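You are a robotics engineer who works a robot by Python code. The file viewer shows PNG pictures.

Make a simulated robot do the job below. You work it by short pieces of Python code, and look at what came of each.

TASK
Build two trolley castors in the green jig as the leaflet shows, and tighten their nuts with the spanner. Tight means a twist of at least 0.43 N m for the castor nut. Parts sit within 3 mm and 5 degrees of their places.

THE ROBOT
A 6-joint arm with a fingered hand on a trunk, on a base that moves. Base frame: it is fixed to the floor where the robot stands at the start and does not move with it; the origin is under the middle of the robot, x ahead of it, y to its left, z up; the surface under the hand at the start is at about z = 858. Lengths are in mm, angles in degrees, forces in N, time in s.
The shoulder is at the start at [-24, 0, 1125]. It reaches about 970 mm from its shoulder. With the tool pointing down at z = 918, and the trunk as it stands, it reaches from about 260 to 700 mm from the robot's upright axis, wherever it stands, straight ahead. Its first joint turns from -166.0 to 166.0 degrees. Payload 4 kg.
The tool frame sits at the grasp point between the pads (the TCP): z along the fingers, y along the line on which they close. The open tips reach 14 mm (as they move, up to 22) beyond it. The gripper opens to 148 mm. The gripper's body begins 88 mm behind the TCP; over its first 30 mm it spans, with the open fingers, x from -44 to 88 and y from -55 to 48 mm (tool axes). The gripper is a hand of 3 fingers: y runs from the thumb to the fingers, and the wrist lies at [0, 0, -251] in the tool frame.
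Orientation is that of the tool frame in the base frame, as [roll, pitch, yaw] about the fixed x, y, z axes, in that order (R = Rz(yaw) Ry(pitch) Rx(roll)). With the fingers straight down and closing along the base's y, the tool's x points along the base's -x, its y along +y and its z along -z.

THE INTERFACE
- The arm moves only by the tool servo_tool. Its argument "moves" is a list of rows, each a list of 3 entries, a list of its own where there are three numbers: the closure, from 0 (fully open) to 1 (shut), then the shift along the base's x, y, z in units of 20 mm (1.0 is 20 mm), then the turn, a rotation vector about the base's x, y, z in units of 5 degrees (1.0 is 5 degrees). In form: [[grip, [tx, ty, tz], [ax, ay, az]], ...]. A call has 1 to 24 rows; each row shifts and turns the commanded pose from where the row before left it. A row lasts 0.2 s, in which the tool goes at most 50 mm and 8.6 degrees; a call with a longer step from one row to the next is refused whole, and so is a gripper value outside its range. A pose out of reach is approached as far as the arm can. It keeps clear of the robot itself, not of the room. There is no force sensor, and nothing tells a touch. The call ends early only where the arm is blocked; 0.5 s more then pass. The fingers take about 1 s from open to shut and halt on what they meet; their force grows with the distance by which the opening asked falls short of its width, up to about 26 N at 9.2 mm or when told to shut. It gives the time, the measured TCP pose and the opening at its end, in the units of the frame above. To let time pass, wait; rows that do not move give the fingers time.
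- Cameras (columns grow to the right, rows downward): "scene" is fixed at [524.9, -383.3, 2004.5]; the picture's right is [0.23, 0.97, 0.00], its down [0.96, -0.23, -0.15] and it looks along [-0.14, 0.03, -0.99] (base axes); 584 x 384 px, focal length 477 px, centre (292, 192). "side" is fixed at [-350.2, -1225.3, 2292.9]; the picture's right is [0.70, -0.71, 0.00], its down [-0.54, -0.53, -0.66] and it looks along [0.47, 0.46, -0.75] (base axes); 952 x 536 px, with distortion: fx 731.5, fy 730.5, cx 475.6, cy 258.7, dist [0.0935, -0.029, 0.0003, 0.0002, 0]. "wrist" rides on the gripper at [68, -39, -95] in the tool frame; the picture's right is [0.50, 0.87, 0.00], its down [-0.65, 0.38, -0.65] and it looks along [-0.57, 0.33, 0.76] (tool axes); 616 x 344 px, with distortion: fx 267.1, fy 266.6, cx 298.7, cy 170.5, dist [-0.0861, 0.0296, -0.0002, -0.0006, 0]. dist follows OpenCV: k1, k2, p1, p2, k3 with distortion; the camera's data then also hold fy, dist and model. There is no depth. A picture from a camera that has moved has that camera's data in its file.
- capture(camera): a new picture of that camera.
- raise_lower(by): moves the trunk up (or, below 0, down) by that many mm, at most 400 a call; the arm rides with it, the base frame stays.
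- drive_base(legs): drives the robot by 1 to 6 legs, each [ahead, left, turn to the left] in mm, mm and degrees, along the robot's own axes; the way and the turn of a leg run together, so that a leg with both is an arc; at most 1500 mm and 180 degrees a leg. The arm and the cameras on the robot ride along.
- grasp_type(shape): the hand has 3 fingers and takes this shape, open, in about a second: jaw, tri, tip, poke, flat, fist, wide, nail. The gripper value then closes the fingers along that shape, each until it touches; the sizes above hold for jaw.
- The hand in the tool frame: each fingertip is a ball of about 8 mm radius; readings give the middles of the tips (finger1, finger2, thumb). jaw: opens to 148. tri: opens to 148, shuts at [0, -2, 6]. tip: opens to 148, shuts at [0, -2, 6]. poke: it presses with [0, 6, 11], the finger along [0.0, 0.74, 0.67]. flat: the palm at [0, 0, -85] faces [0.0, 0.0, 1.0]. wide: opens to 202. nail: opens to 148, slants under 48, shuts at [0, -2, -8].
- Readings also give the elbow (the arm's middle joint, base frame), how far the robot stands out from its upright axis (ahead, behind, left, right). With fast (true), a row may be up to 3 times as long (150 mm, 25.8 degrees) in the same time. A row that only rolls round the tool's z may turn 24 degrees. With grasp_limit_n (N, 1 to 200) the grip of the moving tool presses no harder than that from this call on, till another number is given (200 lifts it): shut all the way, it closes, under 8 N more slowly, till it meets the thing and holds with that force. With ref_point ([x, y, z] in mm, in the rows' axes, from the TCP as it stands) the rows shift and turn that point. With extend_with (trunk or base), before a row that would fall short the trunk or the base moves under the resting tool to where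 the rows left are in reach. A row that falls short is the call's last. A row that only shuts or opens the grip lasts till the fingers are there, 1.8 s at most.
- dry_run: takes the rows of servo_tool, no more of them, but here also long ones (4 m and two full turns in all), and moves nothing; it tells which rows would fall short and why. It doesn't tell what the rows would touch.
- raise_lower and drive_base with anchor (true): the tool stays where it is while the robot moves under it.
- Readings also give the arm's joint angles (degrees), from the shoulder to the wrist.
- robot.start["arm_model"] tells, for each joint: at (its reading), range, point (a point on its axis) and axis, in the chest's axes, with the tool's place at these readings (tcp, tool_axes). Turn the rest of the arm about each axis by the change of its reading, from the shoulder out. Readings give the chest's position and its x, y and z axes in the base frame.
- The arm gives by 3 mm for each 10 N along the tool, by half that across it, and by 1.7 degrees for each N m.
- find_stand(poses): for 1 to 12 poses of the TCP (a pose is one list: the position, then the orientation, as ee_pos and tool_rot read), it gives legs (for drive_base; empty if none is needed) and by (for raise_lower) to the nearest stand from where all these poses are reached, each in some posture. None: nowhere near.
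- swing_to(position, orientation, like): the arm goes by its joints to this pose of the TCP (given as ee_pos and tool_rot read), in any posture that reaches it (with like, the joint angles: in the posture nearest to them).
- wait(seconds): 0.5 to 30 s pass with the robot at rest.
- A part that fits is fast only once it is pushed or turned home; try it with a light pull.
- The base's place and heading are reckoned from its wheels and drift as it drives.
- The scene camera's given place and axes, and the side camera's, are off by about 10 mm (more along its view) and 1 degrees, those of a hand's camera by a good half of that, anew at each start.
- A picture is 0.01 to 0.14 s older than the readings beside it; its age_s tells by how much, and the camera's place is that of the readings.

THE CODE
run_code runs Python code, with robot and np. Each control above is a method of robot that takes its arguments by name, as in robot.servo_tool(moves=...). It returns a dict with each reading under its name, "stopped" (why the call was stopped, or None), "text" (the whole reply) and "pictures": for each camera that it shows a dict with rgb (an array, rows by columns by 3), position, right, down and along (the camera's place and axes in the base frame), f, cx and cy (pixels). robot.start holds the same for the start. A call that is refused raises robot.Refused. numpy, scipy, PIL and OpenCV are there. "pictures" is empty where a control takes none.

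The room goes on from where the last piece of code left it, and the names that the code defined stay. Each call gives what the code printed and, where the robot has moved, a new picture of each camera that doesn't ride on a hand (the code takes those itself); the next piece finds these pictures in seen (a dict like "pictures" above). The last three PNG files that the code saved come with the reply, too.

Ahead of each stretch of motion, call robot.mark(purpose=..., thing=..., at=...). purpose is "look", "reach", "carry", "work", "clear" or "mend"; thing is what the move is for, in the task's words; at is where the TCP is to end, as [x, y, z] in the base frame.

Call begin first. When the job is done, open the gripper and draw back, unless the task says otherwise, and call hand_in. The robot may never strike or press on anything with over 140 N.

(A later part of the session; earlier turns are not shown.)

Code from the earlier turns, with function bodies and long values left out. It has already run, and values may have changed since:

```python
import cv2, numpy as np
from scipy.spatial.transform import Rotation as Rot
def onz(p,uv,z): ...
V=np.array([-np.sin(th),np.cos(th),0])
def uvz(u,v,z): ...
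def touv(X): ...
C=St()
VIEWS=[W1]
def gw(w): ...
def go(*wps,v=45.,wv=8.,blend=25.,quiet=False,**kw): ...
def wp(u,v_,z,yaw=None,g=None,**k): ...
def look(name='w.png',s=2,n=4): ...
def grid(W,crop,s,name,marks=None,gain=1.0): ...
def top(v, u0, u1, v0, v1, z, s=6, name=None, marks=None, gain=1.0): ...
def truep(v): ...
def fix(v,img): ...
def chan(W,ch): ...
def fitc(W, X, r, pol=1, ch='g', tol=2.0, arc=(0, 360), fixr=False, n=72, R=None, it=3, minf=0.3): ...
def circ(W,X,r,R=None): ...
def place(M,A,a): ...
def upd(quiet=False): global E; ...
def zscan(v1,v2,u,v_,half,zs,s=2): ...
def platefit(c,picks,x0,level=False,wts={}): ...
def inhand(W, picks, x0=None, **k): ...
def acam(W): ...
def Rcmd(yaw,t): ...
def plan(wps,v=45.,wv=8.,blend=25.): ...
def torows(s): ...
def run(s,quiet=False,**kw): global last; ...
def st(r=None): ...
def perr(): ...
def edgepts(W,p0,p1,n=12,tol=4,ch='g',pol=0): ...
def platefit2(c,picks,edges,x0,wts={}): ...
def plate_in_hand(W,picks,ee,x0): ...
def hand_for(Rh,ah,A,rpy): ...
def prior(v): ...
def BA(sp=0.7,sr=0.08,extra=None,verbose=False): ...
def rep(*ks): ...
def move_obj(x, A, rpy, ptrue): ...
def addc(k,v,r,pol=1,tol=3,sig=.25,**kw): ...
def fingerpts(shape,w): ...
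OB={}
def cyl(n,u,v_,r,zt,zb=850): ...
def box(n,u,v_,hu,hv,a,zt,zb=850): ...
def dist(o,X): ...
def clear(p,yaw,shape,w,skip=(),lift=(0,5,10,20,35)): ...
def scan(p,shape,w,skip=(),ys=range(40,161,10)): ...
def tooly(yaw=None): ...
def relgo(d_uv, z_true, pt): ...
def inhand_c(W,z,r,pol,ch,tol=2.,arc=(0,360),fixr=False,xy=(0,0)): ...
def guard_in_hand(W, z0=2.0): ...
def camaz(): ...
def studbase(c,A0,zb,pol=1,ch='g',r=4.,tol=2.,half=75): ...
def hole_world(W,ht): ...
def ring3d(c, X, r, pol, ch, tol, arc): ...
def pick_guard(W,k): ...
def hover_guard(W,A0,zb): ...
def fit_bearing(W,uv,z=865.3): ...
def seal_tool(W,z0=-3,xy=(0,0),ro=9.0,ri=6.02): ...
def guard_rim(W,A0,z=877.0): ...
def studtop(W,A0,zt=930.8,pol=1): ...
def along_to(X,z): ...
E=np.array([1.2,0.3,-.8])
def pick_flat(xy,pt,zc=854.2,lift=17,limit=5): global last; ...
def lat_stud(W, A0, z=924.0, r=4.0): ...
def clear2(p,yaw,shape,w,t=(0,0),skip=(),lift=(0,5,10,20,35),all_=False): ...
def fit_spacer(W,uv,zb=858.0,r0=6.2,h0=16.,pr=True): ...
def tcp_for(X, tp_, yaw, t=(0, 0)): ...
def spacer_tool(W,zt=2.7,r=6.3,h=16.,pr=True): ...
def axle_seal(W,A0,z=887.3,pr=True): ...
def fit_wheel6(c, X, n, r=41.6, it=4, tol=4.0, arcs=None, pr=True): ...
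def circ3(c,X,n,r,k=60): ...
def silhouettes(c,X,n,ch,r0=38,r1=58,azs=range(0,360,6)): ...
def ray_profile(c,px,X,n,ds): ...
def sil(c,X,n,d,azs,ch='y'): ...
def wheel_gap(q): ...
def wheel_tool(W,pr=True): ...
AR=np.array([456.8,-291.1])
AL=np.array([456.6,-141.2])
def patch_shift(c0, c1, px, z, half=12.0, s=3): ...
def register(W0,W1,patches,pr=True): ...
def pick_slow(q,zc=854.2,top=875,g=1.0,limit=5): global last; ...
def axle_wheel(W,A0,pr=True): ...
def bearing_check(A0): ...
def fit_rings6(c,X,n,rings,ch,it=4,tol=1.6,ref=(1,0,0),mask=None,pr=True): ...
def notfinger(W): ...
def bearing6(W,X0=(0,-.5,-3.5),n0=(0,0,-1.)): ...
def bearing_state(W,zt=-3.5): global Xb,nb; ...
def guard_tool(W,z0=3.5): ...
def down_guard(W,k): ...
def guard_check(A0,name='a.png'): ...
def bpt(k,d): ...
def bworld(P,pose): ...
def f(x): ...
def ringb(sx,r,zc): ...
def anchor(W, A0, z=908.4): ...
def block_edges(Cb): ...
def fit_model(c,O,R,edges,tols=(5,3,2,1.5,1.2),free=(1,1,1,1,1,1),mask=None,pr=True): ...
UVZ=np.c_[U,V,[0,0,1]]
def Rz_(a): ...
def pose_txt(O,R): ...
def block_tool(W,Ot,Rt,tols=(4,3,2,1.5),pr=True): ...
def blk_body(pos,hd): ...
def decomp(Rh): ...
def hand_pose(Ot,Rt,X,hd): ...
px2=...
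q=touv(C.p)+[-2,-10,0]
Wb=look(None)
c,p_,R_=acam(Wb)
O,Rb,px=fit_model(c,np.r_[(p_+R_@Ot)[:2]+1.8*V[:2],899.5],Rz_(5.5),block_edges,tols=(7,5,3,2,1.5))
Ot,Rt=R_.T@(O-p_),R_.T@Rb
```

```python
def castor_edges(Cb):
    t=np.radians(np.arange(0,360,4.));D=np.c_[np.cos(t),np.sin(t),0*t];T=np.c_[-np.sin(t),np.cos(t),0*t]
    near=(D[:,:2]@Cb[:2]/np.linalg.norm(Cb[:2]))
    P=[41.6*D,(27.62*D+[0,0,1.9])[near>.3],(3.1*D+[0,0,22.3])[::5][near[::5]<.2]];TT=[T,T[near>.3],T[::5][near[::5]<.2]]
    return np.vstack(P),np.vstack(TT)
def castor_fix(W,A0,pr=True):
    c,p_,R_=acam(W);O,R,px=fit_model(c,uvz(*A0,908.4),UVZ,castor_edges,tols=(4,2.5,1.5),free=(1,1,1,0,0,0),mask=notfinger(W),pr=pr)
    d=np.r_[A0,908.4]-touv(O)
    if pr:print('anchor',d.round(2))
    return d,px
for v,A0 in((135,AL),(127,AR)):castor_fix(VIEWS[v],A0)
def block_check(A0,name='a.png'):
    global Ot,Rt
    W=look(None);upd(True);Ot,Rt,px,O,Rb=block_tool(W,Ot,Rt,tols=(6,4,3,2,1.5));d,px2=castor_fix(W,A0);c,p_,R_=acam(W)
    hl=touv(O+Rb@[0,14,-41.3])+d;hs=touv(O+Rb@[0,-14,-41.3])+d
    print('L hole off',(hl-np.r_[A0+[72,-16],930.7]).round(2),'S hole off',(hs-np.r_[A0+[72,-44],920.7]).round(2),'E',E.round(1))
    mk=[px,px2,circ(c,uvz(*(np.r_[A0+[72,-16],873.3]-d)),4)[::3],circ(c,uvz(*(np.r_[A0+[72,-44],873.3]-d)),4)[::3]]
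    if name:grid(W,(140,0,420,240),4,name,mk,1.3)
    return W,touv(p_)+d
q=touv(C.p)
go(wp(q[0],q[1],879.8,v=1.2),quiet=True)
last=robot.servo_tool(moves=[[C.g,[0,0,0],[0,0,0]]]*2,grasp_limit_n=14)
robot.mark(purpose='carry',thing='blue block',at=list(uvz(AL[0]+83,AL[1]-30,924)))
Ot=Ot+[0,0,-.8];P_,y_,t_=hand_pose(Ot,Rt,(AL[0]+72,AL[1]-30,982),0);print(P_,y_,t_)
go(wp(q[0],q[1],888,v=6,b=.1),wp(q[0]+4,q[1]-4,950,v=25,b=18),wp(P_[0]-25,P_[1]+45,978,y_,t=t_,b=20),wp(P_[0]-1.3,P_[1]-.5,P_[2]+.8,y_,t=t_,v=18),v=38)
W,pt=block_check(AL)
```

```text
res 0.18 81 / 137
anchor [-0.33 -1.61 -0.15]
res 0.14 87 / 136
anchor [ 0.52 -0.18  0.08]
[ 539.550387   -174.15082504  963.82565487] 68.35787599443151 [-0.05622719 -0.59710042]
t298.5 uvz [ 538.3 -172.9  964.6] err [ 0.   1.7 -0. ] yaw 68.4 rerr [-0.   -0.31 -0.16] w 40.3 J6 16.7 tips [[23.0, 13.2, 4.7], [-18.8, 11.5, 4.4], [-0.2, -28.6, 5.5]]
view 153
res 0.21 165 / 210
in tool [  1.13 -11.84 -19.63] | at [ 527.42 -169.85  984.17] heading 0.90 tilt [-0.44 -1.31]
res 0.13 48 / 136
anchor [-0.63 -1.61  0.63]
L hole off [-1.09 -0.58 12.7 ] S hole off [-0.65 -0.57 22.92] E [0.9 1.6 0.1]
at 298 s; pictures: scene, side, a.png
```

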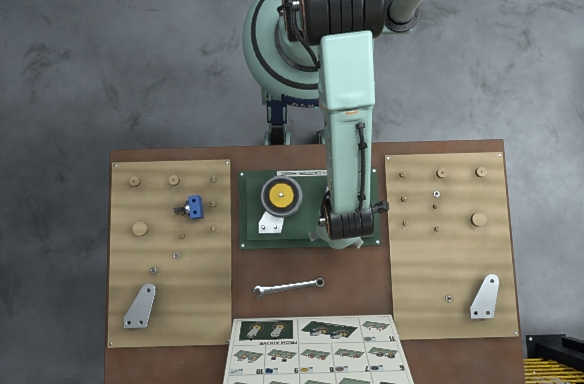

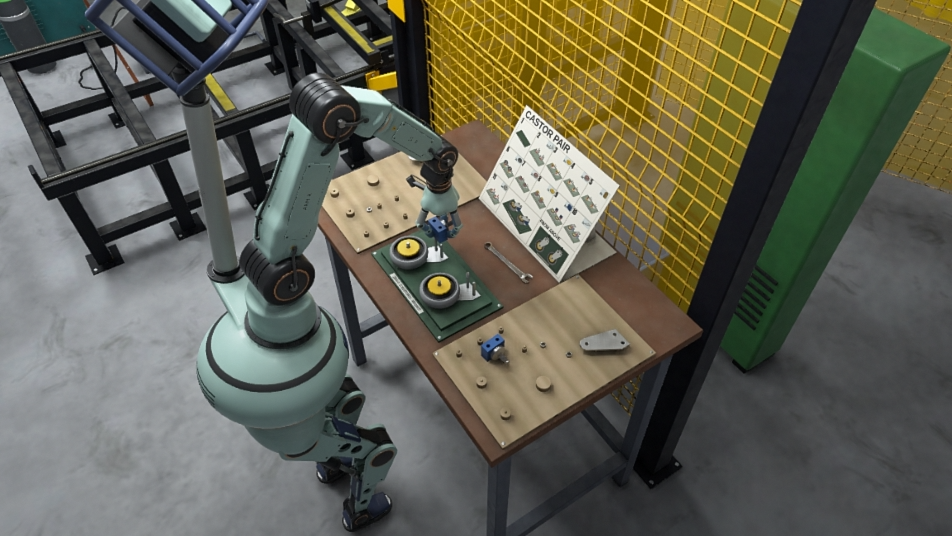

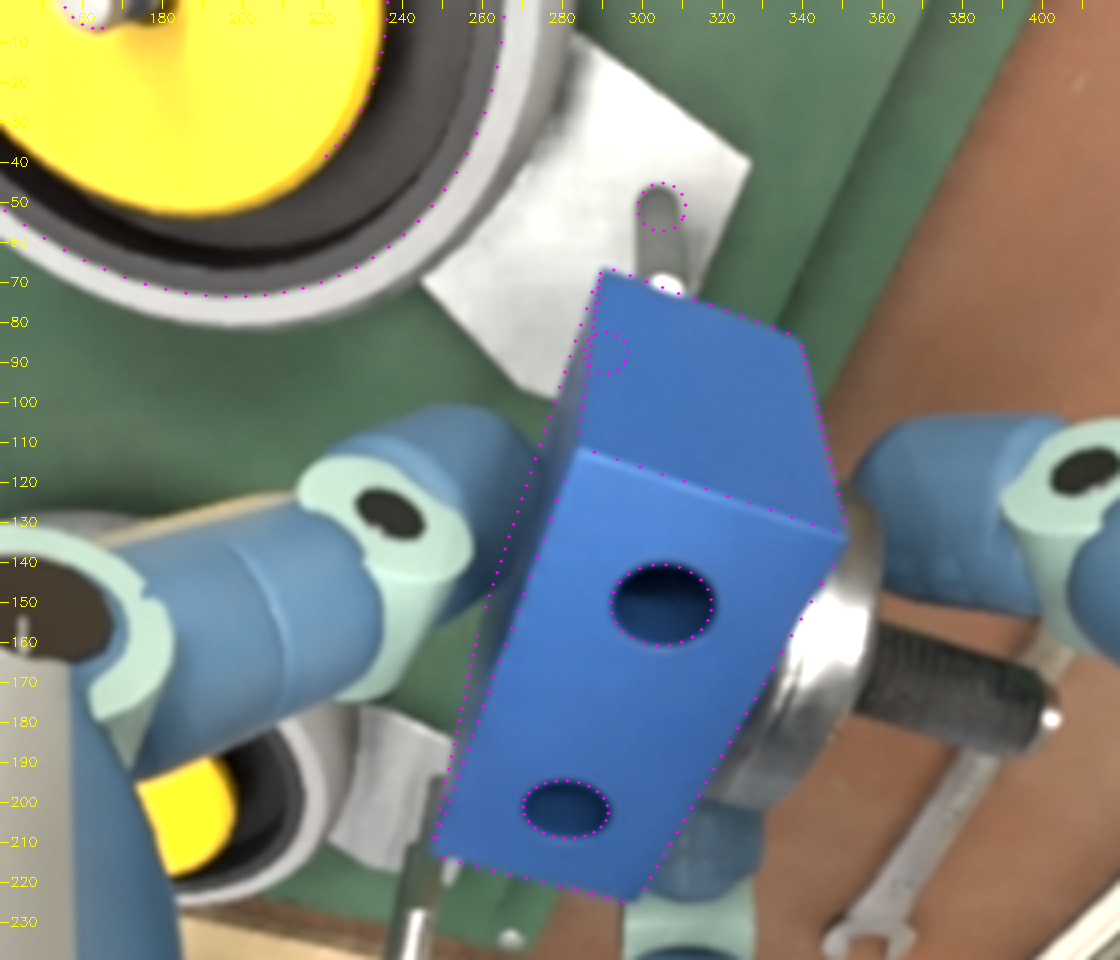

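```python
BIAS=Rot.from_rotvec([0,-.45,0],degrees=True).as_matrix()
def block_move(A0,pt,ztop,gain=.75,off=(-.4,-.15),v=5):
    P_,y_,t_=hand_pose(Ot,Rt@BIAS,(A0[0]+72+off[0],A0[1]-30+off[1],ztop),0)
    q=touv(C.p)+np.r_[(P_-pt)[:2]*gain,P_[2]-pt[2]];print('step',(q-touv(C.p)).round(2),round(y_,1),t_.round(1))
    go(wp(*q,y_,t=t_,v=v),quiet=True)
block_move(AL,pt,976)
W,pt=block_check(AL)
```

```text
step [ 0.57  0.06 -9.17] 67.4 [0.3 1. ]
view 154
res 0.19 171 / 210
in tool [  0.9  -11.89 -19.46] | at [ 528.21 -169.33  975.29] heading -0.02 tilt [0.23 0.23]
res 0.13 48 / 136
anchor [-0.07 -1.64 -0.38]
L hole off [-0.62  0.4   2.97] S hole off [-0.63  0.4  12.85] E [0.5 2.2 0.2]
at 299 s; pictures: scene, side, a.png
```

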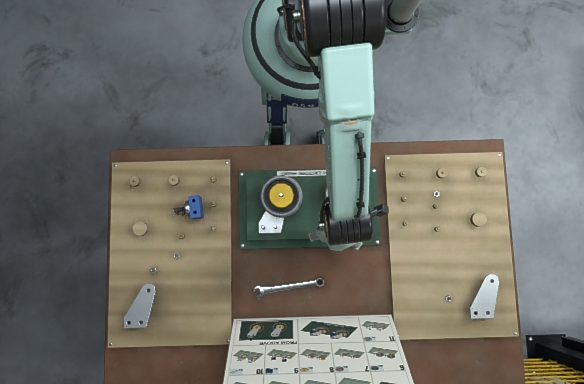

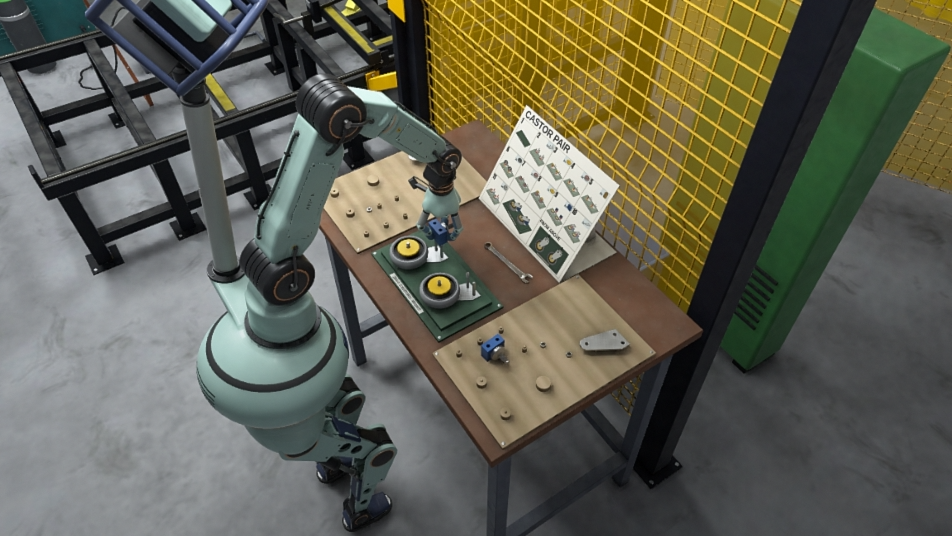

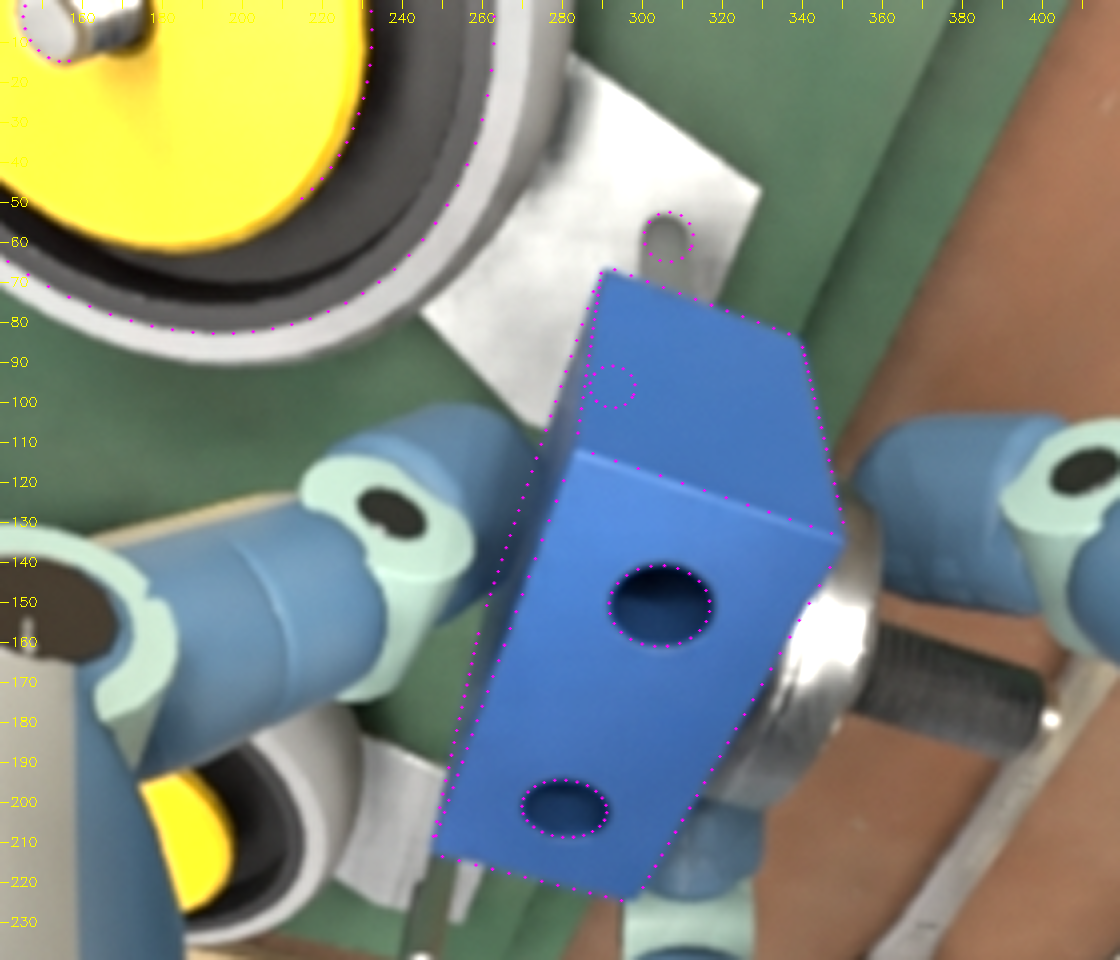

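```python
q=touv(C.p)+[.1,-.3,0]
go(wp(q[0],q[1],q[2]-19,v=3),quiet=True)
W,pt=block_check(AL);print(pt)
```

```text
view 155
res 0.23 163 / 210
in tool [  0.87 -11.93 -19.43] | at [ 529.27 -170.29  955.39] heading 0.14 tilt [0.04 0.43]
res 0.16 49 / 136
anchor [-0.83 -0.92 -0.46]
L hole off [ -0.5    0.02 -17.05] S hole off [-0.43  0.02 -7.08] E [ 1.5  1.6 -0.7]
[ 539.63114786 -174.21193651  935.27889795]
at 301 s; pictures: scene, side, a.png
```

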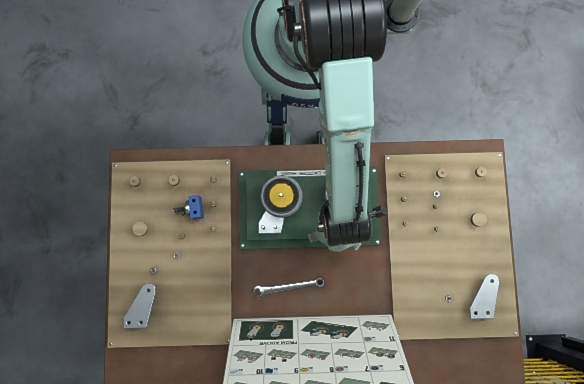

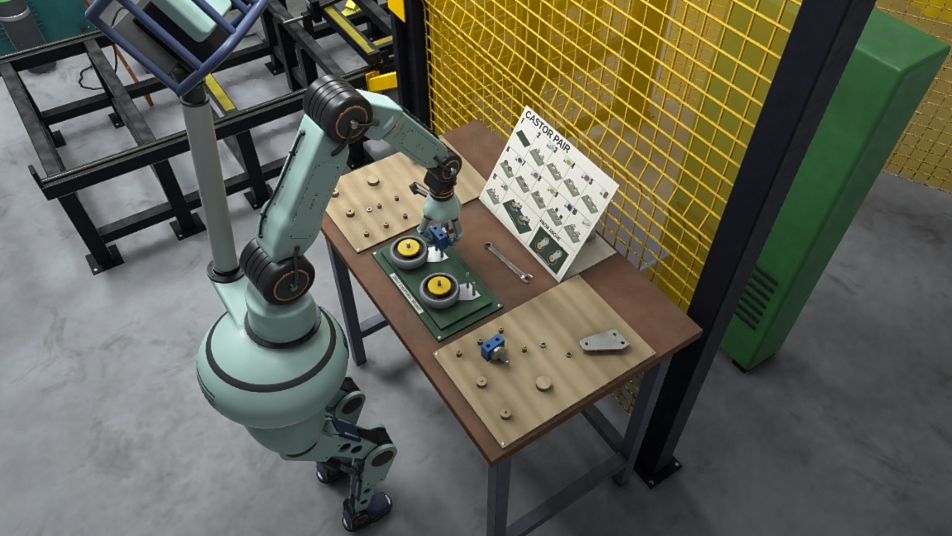

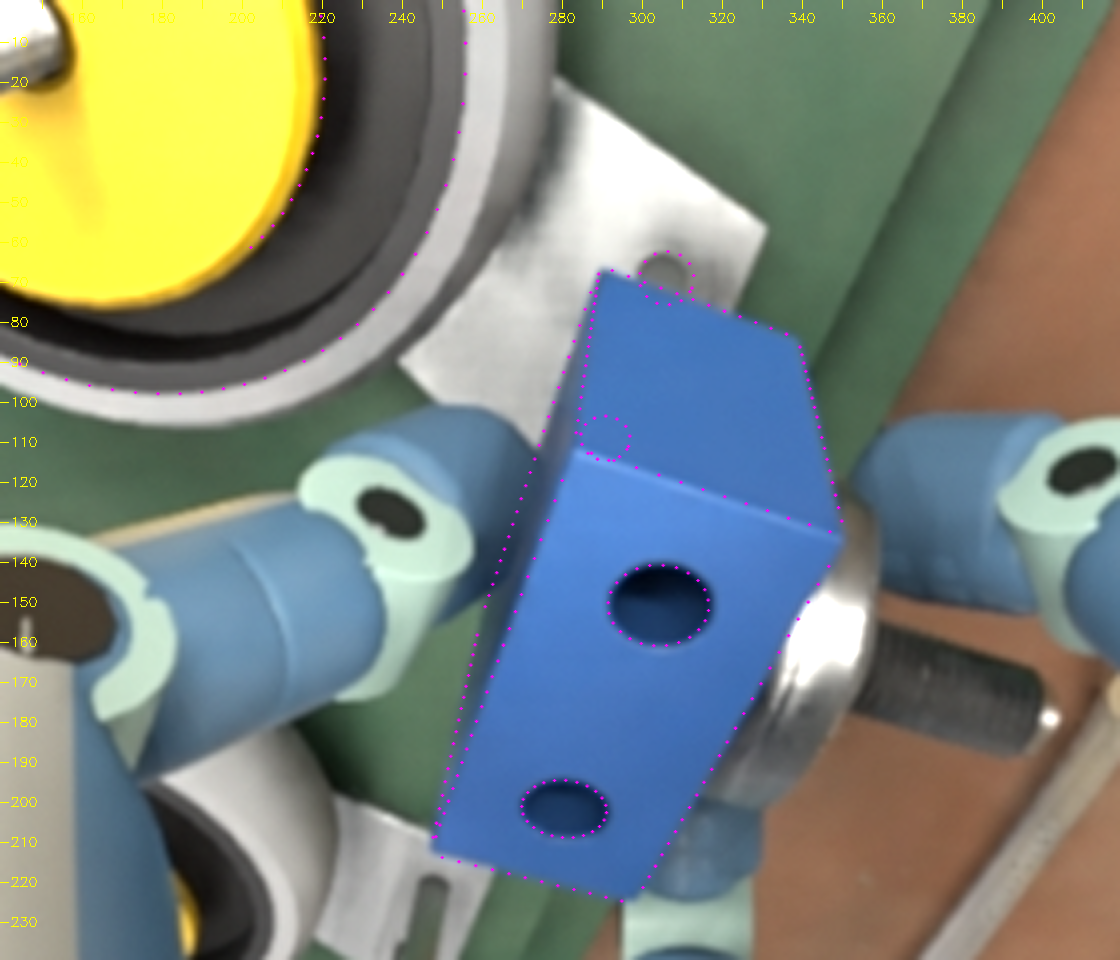

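```python
for k in('blL','blLs','blLf'):OB.pop(k,None)
for z in(924,920,916,912,909,906):print(z,[clear2((539.6,-174.2,z),C.yaw,'jaw',w,C.t,skip=('Ll','Ls'),lift=(0,),all_=True)[:2] for w in(41,52)])
```

```text
924 [[(7.2, 'wL'), (17.2, 'gL2')], [(3.3, 'wL'), (13.6, 'gL2')]]
920 [[(4.5, 'wL'), (14.4, 'gL2')], [(0.0, 'wL'), (11.0, 'gL2')]]
916 [[(1.1, 'wL'), (12.0, 'gL2')], [(-2.4, 'wL'), (8.5, 'gL2')]]
912 [[(-2.1, 'wL'), (10.1, 'gL2')], [(-5.2, 'wL'), (6.1, 'gL2')]]
909 [[(-3.8, 'wL'), (8.8, 'gL2')], [(-7.5, 'wL'), (4.8, 'gL2')]]
906 [[(-6.2, 'wL'), (7.2, 'gL2')], [(-9.8, 'wL'), (3.9, 'gL2')]]
at 301 s; pictures: none, as the robot has not moved
```

```python
q=touv(C.p)
go(wp(q[0],q[1],919.5,v=5),quiet=True)
robot.mark(purpose='clear',thing='blue block',at=list(uvz(q[0],q[1],965)))
go(dict(g=gw(51)),grasp_limit_n=200);W=look('w.png');upd()
c,p_,R_=acam(W);O,Rb,px=fit_model(c,uvz(AL[0]+72,AL[1]-29.5,914.8),Rz_(0),block_edges,tols=(5,3,2,1.5));d,px2=castor_fix(W,AL);print(pose_txt(O,Rb),touv(O)+d)
grid(W,(200,30,420,220),4.5,'a.png',[px,px2],1.3);
```

```text
t303.4 uvz [ 539.6 -173.5  919.7] err [0.7 1.3 0.2] yaw 67.4 rerr [-0.14  0.07 -0.07] w 50.2 J6 16.7 tips [[28.0, 15.7, 5.2], [-27.9, 15.6, 6.0], [0.2, -33.3, 5.6]]
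view 156
true [ 539.76 -172.96  919.68] E [0.84 1.92 0.18] cam-ee [ 0.2  1.2 -0. ] rot [-0.07  0.13  0.01]
res 0.29 142 / 210
res 0.16 49 / 136
anchor [-0.95 -1.41 -0.81]
at [ 528.97 -170.41  915.62] heading -1.16 tilt [0.01 0.26] [ 528.02388227 -171.82003631  914.80197607]
at 303 s; pictures: scene, side, w.png, a.png
```

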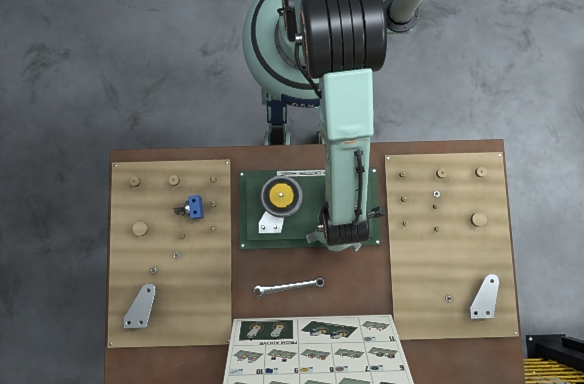

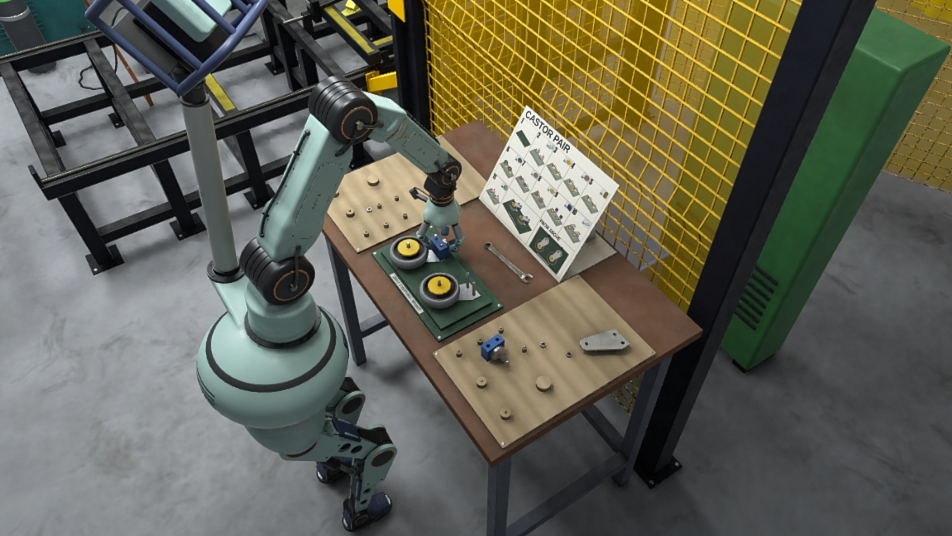

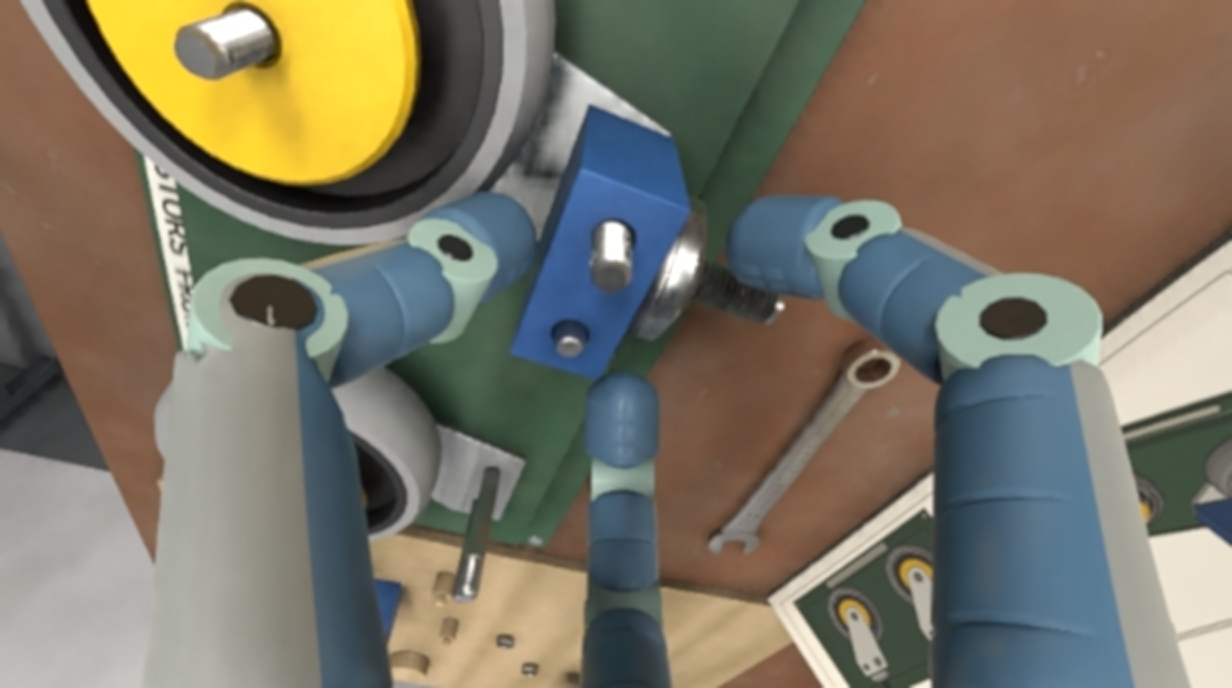

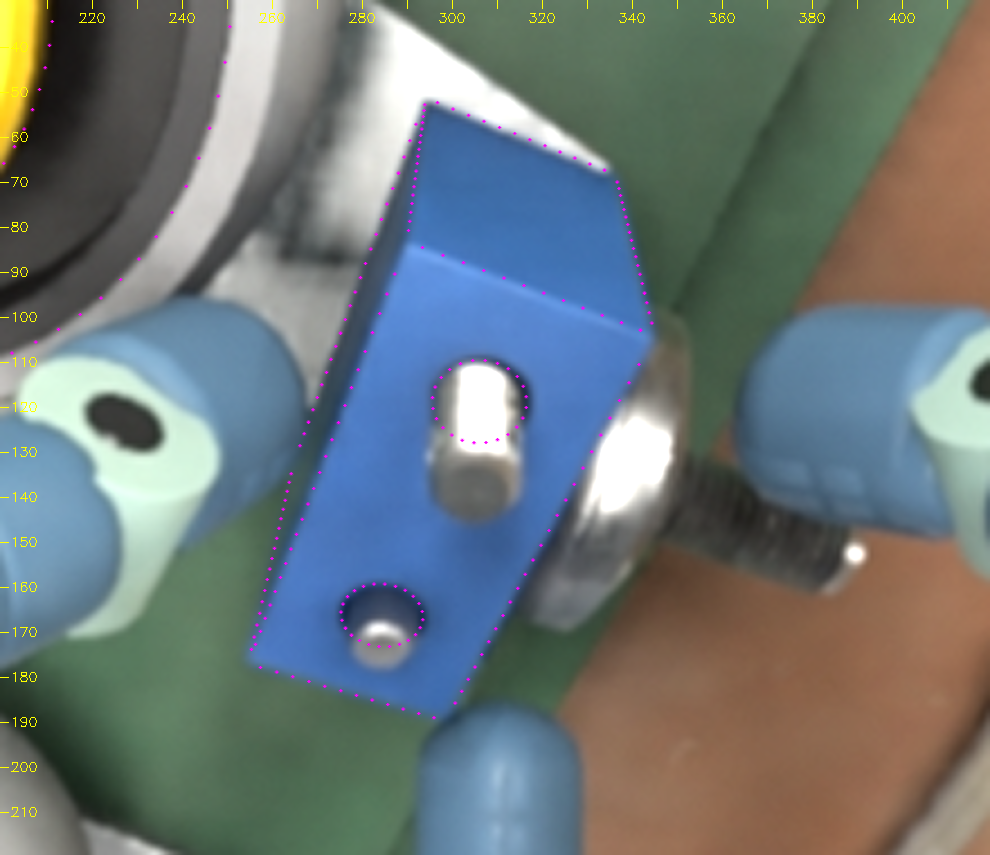

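```python
OB['bL']=('b',AL[0]+72,AL[1]-30,12,26.3,0,873,915);OB['bLd']=('b',AL[0]+91,AL[1]-30,8,19,0,875,913);OB['bLs']=('b',AL[0]+112,AL[1]-30,15,5,0,889,899)
OB['peg6']=('c',465.6,-454,6.8,850,873);OB['pin6']=('c',465.6,-454,2.5,850,878.5)
c7=acam(VIEWS[74])[0];print('peg8',touv(onz(c7,np.array([(76,171)]),873)[0]).round(1),[ (k,OB[k]) for k in('peg8','pin8')])
hd=-83.3;Ob=np.array([475.5,-494.3]);SK=('blR','blRs','blRf')
for dy,ox in((68.4,1.),(73,.5),(78.25,0),(83,-.5),(88,-1.)):
    y=hd+dy;G=tcp_for((*Ob,899.5),(ox,-11.3,-18.8),y)
    print(round(y,1),G.round(1),[clear2(G,y,'jaw',w,skip=SK,lift=(0,5,10),all_=True)[:2] for w in(41,50,54)])
```

```text
peg8 [ 488.5 -528.6  873. ] [('peg8', ('c', 487, -529, 5.5, 850, 873)), ('pin8', ('c', 487, -529, 3, 850, 879))]
-14.9 [ 473.9 -505.5  880.7] [[(-1.3, 'peg8'), (0.6, 'pin8')], [(0.7, 'peg8'), (2.8, 'pin8')], [(1.9, 'peg6'), (1.9, 'peg8')]]
-10.3 [ 475.3 -505.6  880.7] [[(1.7, 'peg8'), (3.8, 'pin8')], [(2.1, 'pin6'), (2.2, 'peg6')], [(1.0, 'pin6'), (1.1, 'peg6')]]
-5.0 [ 476.8 -505.5  880.7] [[(4.0, 'pin6'), (4.8, 'peg6')], [(1.1, 'pin6'), (1.6, 'peg6')], [(-0.2, 'pin6'), (0.5, 'peg6')]]
-0.3 [ 478.2 -505.3  880.7] [[(3.6, 'pin6'), (4.6, 'peg6')], [(0.6, 'pin6'), (1.3, 'peg6')], [(-0.8, 'pin6'), (0.2, 'peg6')]]
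4.7 [ 479.7 -504.9  880.7] [[(3.5, 'pin6'), (4.5, 'peg6')], [(0.4, 'pin6'), (1.2, 'peg6')], [(-1.0, 'pin6'), (0.1, 'peg6')]]
at 303 s; pictures: none, as the robot has not moved
```

```python
OB['peg8']=('c',488.5,-528.6,5.5,850,873);OB['pin8']=('c',488.5,-528.6,2.5,850,878.5)
q=touv(C.p)
robot.mark(purpose='reach',thing='blue block',at=list(uvz(479.3,-505.5,880.7)))
go(wp(q[0],q[1],965,67.4,gw(51),t=(0,0),v=22,b=12),wp(505,-380,972,30,b=40),wp(478.3,-505.8,945,3,b=15),wp(478.3,-505.8,918,3,gw(51),v=12))
W=look('w.png');upd();c,p_,R_=acam(W)
O,Rb,px=fit_model(c,uvz(475.5,-494.3,899.6),Rz_(-83.3),block_edges,tols=(6,4,3,2,1.5));print(pose_txt(O,Rb))
top(c,440,540,-560,-430,873,7,'a.png',[(465.6,-454,6.8),(488.5,-528.6,5.5)],1.3);
```

```text
t306.3 uvz [ 479.5 -505.9  917.3] err [ 1.2 -0.1 -0.7] yaw 3.0 rerr [ 0.   0.  -0.2] w 51.5 J6 30.0 tips [[28.0, 15.7, 5.2], [-29.4, 17.4, 5.6], [-0.8, -33.6, 6.2]]
view 157
true [ 480.1  -505.17  916.09] E [ 1.8   0.63 -1.91] cam-ee [ 1.3  1.4 -2.4] rot [ 0.03 -0.09 -0.14]
res 0.21 163 / 210
at [ 474.8  -494.77  898.04] heading -83.36 tilt [ 0.57 -0.49]
at 306 s; pictures: scene, side, w.png, a.png
```

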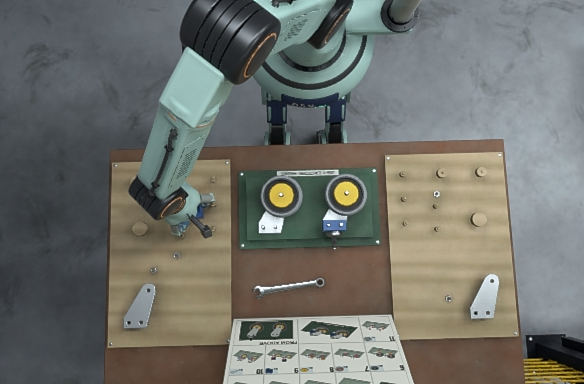

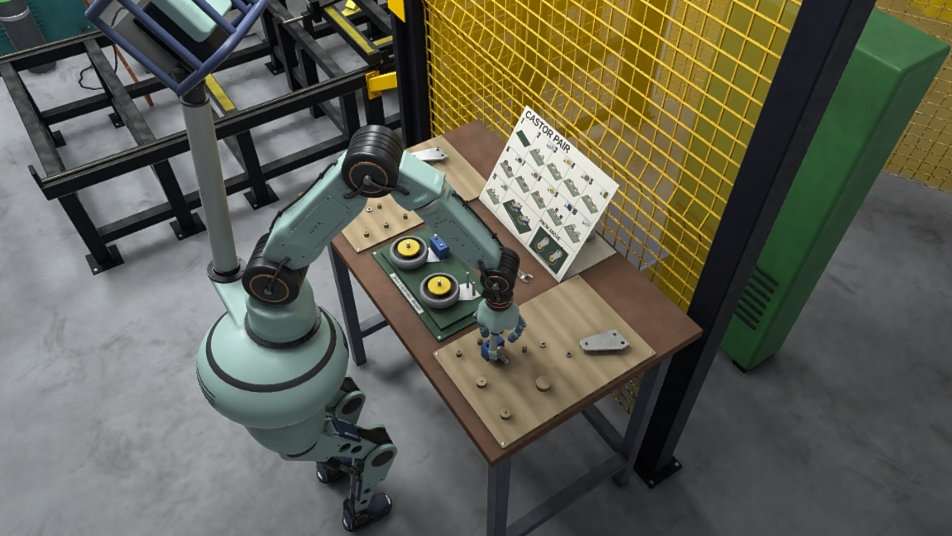

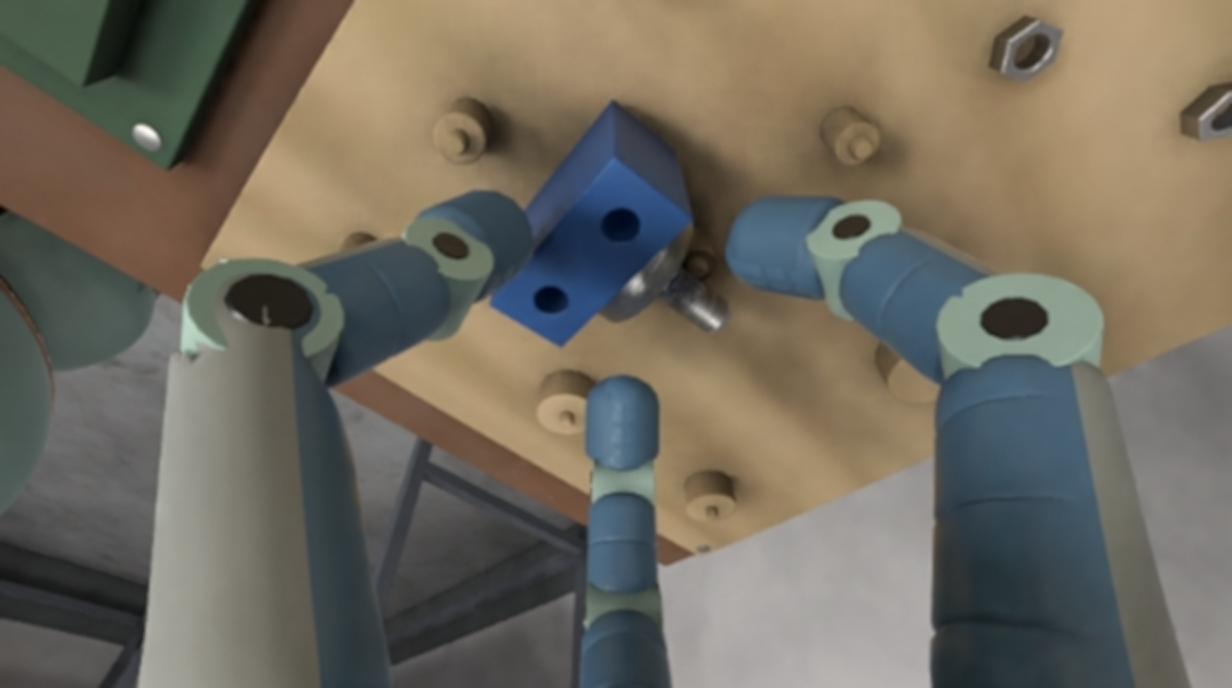

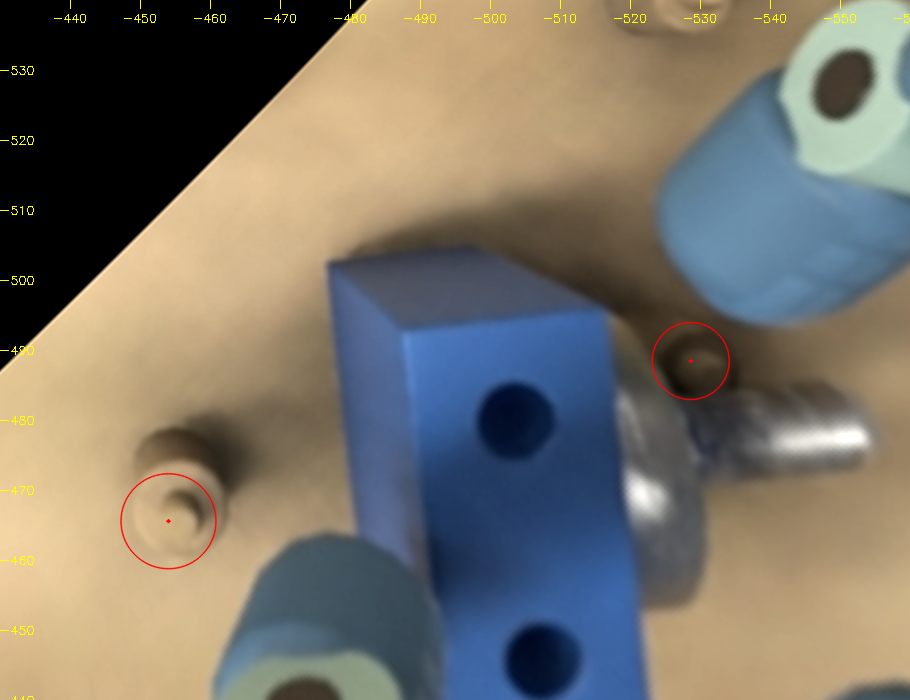

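```python
G=tcp_for(touv(O),(-1,-11.5,-18.8),3);d=G-touv(p_);q=touv(C.p)+np.r_[d[:2]*.7,d[2]];print(G,q)
go(wp(q[0],q[1],906,v=7,b=2),wp(q[0],q[1],q[2]+6,v=7,b=1),wp(*q,v=4),quiet=True);Wa=look(None);upd();c,p_,R_=acam(Wa)
Ot,Rt,px,O,Rb=block_tool(Wa,R_.T@(O+[0,0,.7]-p_),R_.T@Rb,tols=(7,5,3,2,1.5));st()
grid(Wa,(200,50,420,260),4.5,'a.png',[px],1.3);
```

```text
[ 478.6960577  -505.63270073  879.23884631] [ 477.31384439 -506.12215209  881.14618144]
view 158
true [ 479.56 -503.48  878.76] E [ 2.25  2.65 -2.38] cam-ee [-1.2  0.6 -0.3] rot [-0.05 -0.02 -0.18]
res 0.21 158 / 210
in tool [ -2.02 -10.03 -20.7 ] | at [ 475.08 -494.26  899.45] heading -83.20 tilt [ 0.42 -0.27]
t308.0 uvz [ 480.2 -503.8  878.9] err [ 2.8  2.3 -2.2] yaw 3.0 rerr [ 0.   0.  -0.1] w 51.5 J6 29.2 tips [[28.0, 15.7, 5.2], [-29.4, 17.4, 5.6], [-0.8, -33.6, 6.2]]
at 308 s; pictures: scene, side, a.png
```

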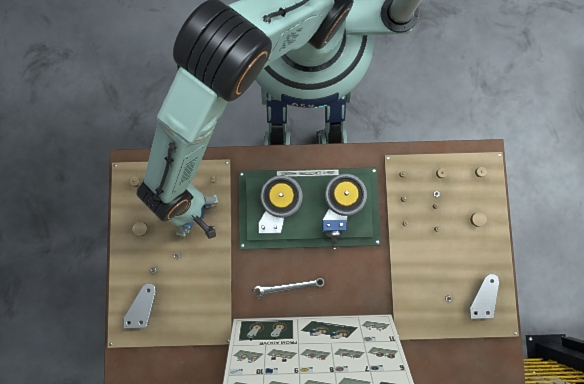

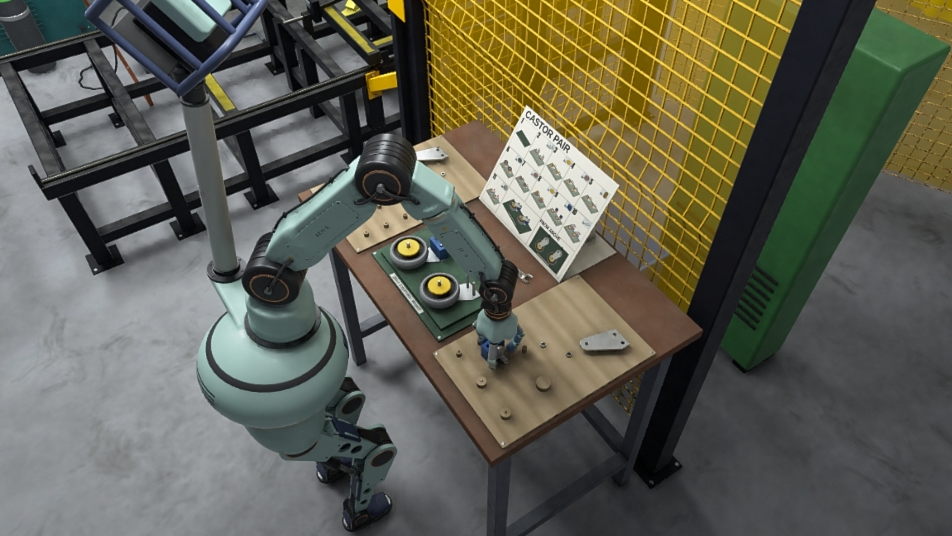

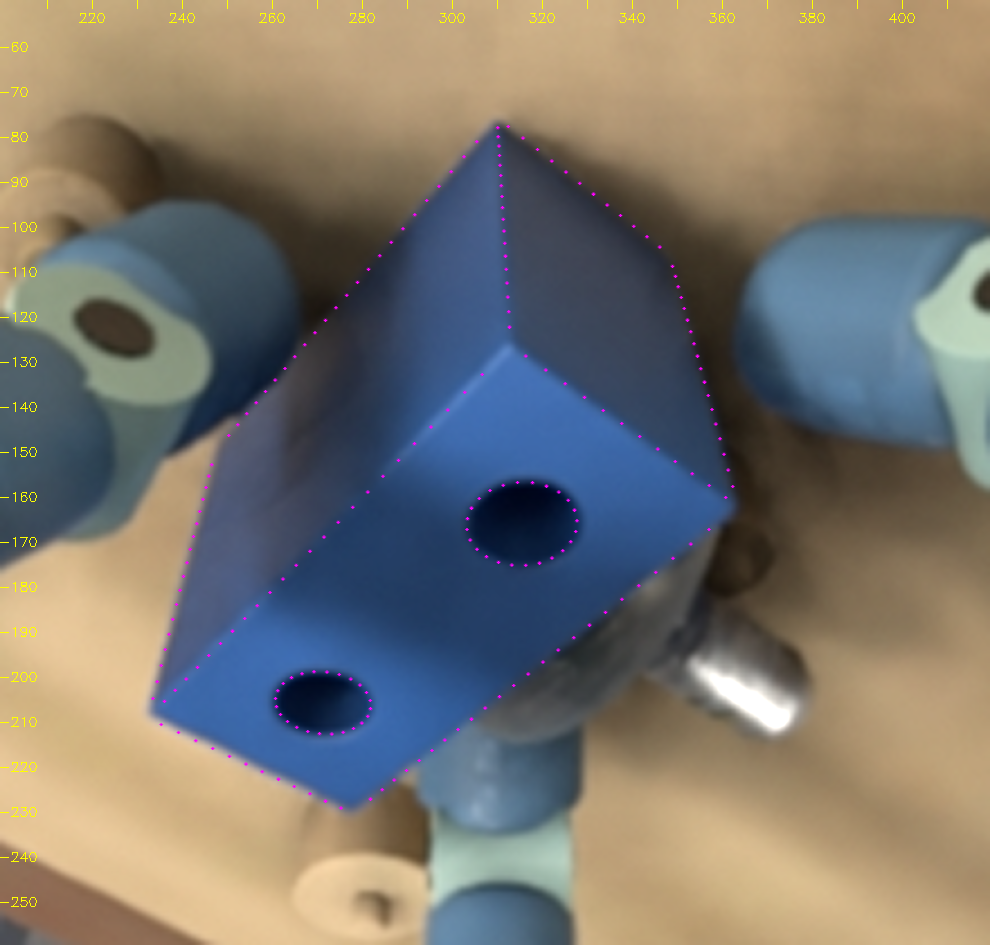

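```python
import inspect
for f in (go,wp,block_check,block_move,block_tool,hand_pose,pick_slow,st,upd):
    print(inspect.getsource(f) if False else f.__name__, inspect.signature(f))
print(C.p,C.yaw,C.g,C.t,E)
robot.mark(purpose="reach",thing="blue block",at=list(uvz(479.6,-503.5,880.0)))
go(wp(C.p[0],C.p[1],C.p[2]+1.2,C.yaw,C.g),v=3)
go(dict(g=gw(30)),grasp_limit_n=14)
st()
W=look('blockR_closed')
print(block_tool(W,Ot,Rt))
```

```text
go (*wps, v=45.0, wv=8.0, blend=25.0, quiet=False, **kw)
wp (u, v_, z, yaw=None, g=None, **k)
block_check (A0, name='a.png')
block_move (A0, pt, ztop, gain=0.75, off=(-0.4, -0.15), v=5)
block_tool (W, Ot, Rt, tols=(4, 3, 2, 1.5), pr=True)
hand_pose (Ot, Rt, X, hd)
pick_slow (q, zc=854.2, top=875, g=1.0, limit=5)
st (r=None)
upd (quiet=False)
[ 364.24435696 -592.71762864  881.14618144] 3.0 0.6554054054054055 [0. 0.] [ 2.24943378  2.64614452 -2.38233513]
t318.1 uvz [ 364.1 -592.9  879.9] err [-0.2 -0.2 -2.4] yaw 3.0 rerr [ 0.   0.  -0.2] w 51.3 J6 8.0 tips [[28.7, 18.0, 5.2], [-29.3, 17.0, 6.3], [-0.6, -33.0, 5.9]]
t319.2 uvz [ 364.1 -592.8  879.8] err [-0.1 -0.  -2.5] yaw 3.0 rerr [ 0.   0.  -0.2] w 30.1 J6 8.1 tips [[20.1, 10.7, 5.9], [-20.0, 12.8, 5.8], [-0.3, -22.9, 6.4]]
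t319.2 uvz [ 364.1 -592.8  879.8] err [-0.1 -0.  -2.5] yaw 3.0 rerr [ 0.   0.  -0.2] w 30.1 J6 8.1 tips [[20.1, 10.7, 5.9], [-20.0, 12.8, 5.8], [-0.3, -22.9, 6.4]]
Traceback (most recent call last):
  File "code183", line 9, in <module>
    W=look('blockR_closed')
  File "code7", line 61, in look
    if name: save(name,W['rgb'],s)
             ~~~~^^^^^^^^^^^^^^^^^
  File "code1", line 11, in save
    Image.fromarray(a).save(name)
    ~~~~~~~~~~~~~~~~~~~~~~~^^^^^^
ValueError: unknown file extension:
at 319 s; pictures: scene, side
```

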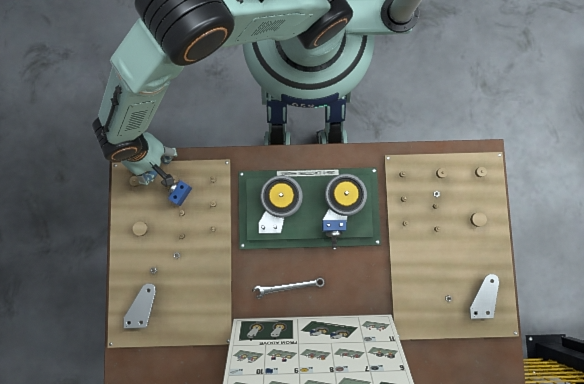

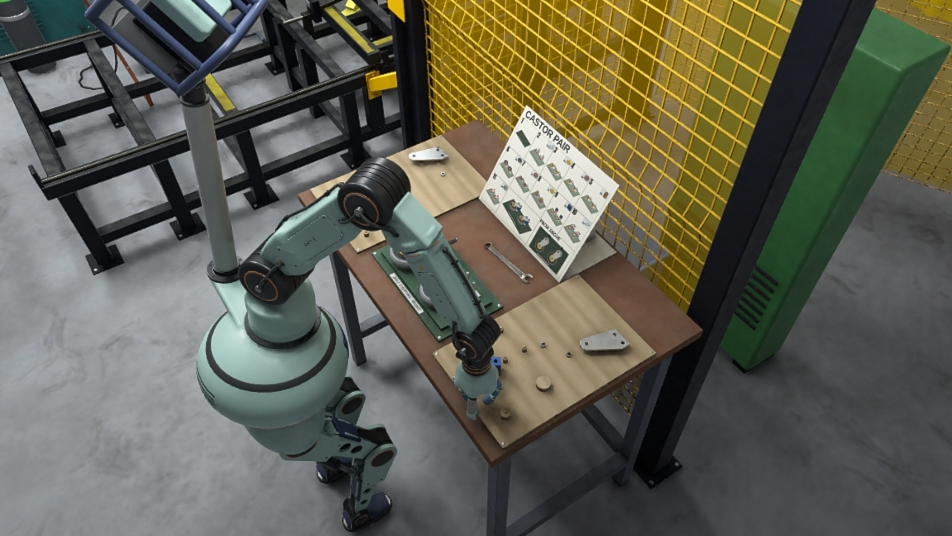

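```python
from PIL import Image
W=look('a.png')
S=seen['scene']['rgb']; Image.fromarray(S[120:350,90:260]).resize((170*4,230*4),Image.BICUBIC).save('b.png')
S=seen['side']['rgb']; Image.fromarray(S[270:470,410:680]).resize((270*4,200*4),Image.BICUBIC).save('c.png')
print(len(VIEWS), touv(C.p))
for k,v in OB.items(): print(k,v)
```

```text
view 160
161 [ 364.24435696 -592.71762864  882.34618144]
nL1 ('c', 704, 93, 7.5, 850, 865)
nL2 ('c', 457, 83, 7.5, 850, 865)
nR1 ('c', 587, -543, 7.5, 850, 865)
nR2 ('c', 621, -597, 7.5, 850, 865)
peg0 ('c', 406.3, 5.7, 6.8, 850, 873)
pin0 ('c', 406.3, 5.7, 2.5, 850, 878.5)
peg1 ('c', 466, 3, 7, 850, 873)
pin1 ('c', 466, 3, 3, 850, 879)
peg2 ('c', 526, 3, 6, 850, 873)
pin2 ('c', 526, 3, 3, 850, 879)
peg3 ('c', 486, 77, 5.5, 850, 873)
pin3 ('c', 486, 77, 3, 850, 879)
peg4 ('c', 541, 77, 5.5, 850, 873)
pin4 ('c', 541, 77, 3, 850, 879)
peg5 ('c', 406.5, -454.5, 6.8, 850, 873)
pin5 ('c', 406.5, -454.5, 2.5, 850, 878.5)
peg6 ('c', 465.6, -454, 6.8, 850, 873)
pin6 ('c', 465.6, -454, 2.5, 850, 878.5)
peg7 ('c', 527, -455, 6, 850, 873)
pin7 ('c', 527, -455, 3, 850, 879)
peg8 ('c', 488.5, -528.6, 5.5, 850, 873)
pin8 ('c', 488.5, -528.6, 2.5, 850, 878.5)
peg9 ('c', 541, -529, 5.5, 850, 873)
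pin9 ('c', 541, -529, 3, 850, 879)
y3p ('c', 407, 98, 11.5, 850, 873.5)
y4p ('c', 404, 195, 7, 850, 877)
y2p ('c', 407, -550, 11.5, 850, 873.5)
y1p ('c', 405, -644, 7, 850, 877)
blR ('b', 476.1, -493.8, 26.5, 12, 6.8, 850, 901)
blRs ('b', 481, -535, 6, 28, 6.8, 873, 886)
blRf ('b', 478, -510, 17, 5, 6.8, 850, 897)
cpL ('b', 700, 180, 52, 28, -15, 850, 879)
cpR ('b', 700, -620, 52, 28, -15, 850, 879)
Ra ('c', np.float64(456.86207696279916), np.float64(-290.8370680830448), 4, 850, 931)
Rl ('c', np.float64(528.8620769627992), np.float64(-306.8370680830448), 4, 850, 931)
Rs ('c', np.float64(528.8620769627992), np.float64(-334.8370680830448), 4, 850, 921.5)
La ('c', np.float64(456.69682451462313), np.float64(-141.0784423044037), 4, 850, 931)
Ll ('c', np.float64(528.6968245146231), np.float64(-157.0784423044037), 4, 850, 931)
Ls ('c', np.float64(528.6968245146231), np.float64(-185.0784423044037), 4, 850, 921.5)
y2pin ('c', 407, -550, 3, 850, 878)
y3pin ('c', 407, 98, 3, 850, 878)
gR ('c', np.float64(456.86207696279916), np.float64(-290.8370680830448), 28, 850, 878.3)
gL ('c', np.float64(456.69682451462313), np.float64(-141.0784423044037), 28, 850, 878.3)
sR ('c', np.float64(456.5), np.float64(-291.0), 11, 870, 887.5)
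sL ('c', np.float64(456.8), np.float64(-141.2), 11, 870, 887.5)
spLa ('c', np.float64(456.8), np.float64(-141.2), 6.3, 870, 903.5)
spRa ('c', np.float64(456.5), np.float64(-291.0), 6.3, 870, 903.5)
wpR ('c', 520, -625, 12, 850, 878)
wR ('c', np.float64(456.8), np.float64(-291.1), 50, 880, 908.5)
wpL ('c', 522, 179, 12, 850, 878)
wL ('c', np.float64(456.6), np.float64(-141.2), 50, 880, 908.5)
gR2 ('c', np.float64(456.8), np.float64(-291.1), 28, 908, 916)
gL2 ('c', np.float64(456.6), np.float64(-141.2), 28, 908, 916)
bL ('b', np.float64(528.6), np.float64(-171.2), 12, 26.3, 0, 873, 915)
bLd ('b', np.float64(547.6), np.float64(-171.2), 8, 19, 0, 875, 913)
bLs ('b', np.float64(568.6), np.float64(-171.2), 15, 5, 0, 889, 899)
at 319 s; pictures: a.png, b.png, c.png
```

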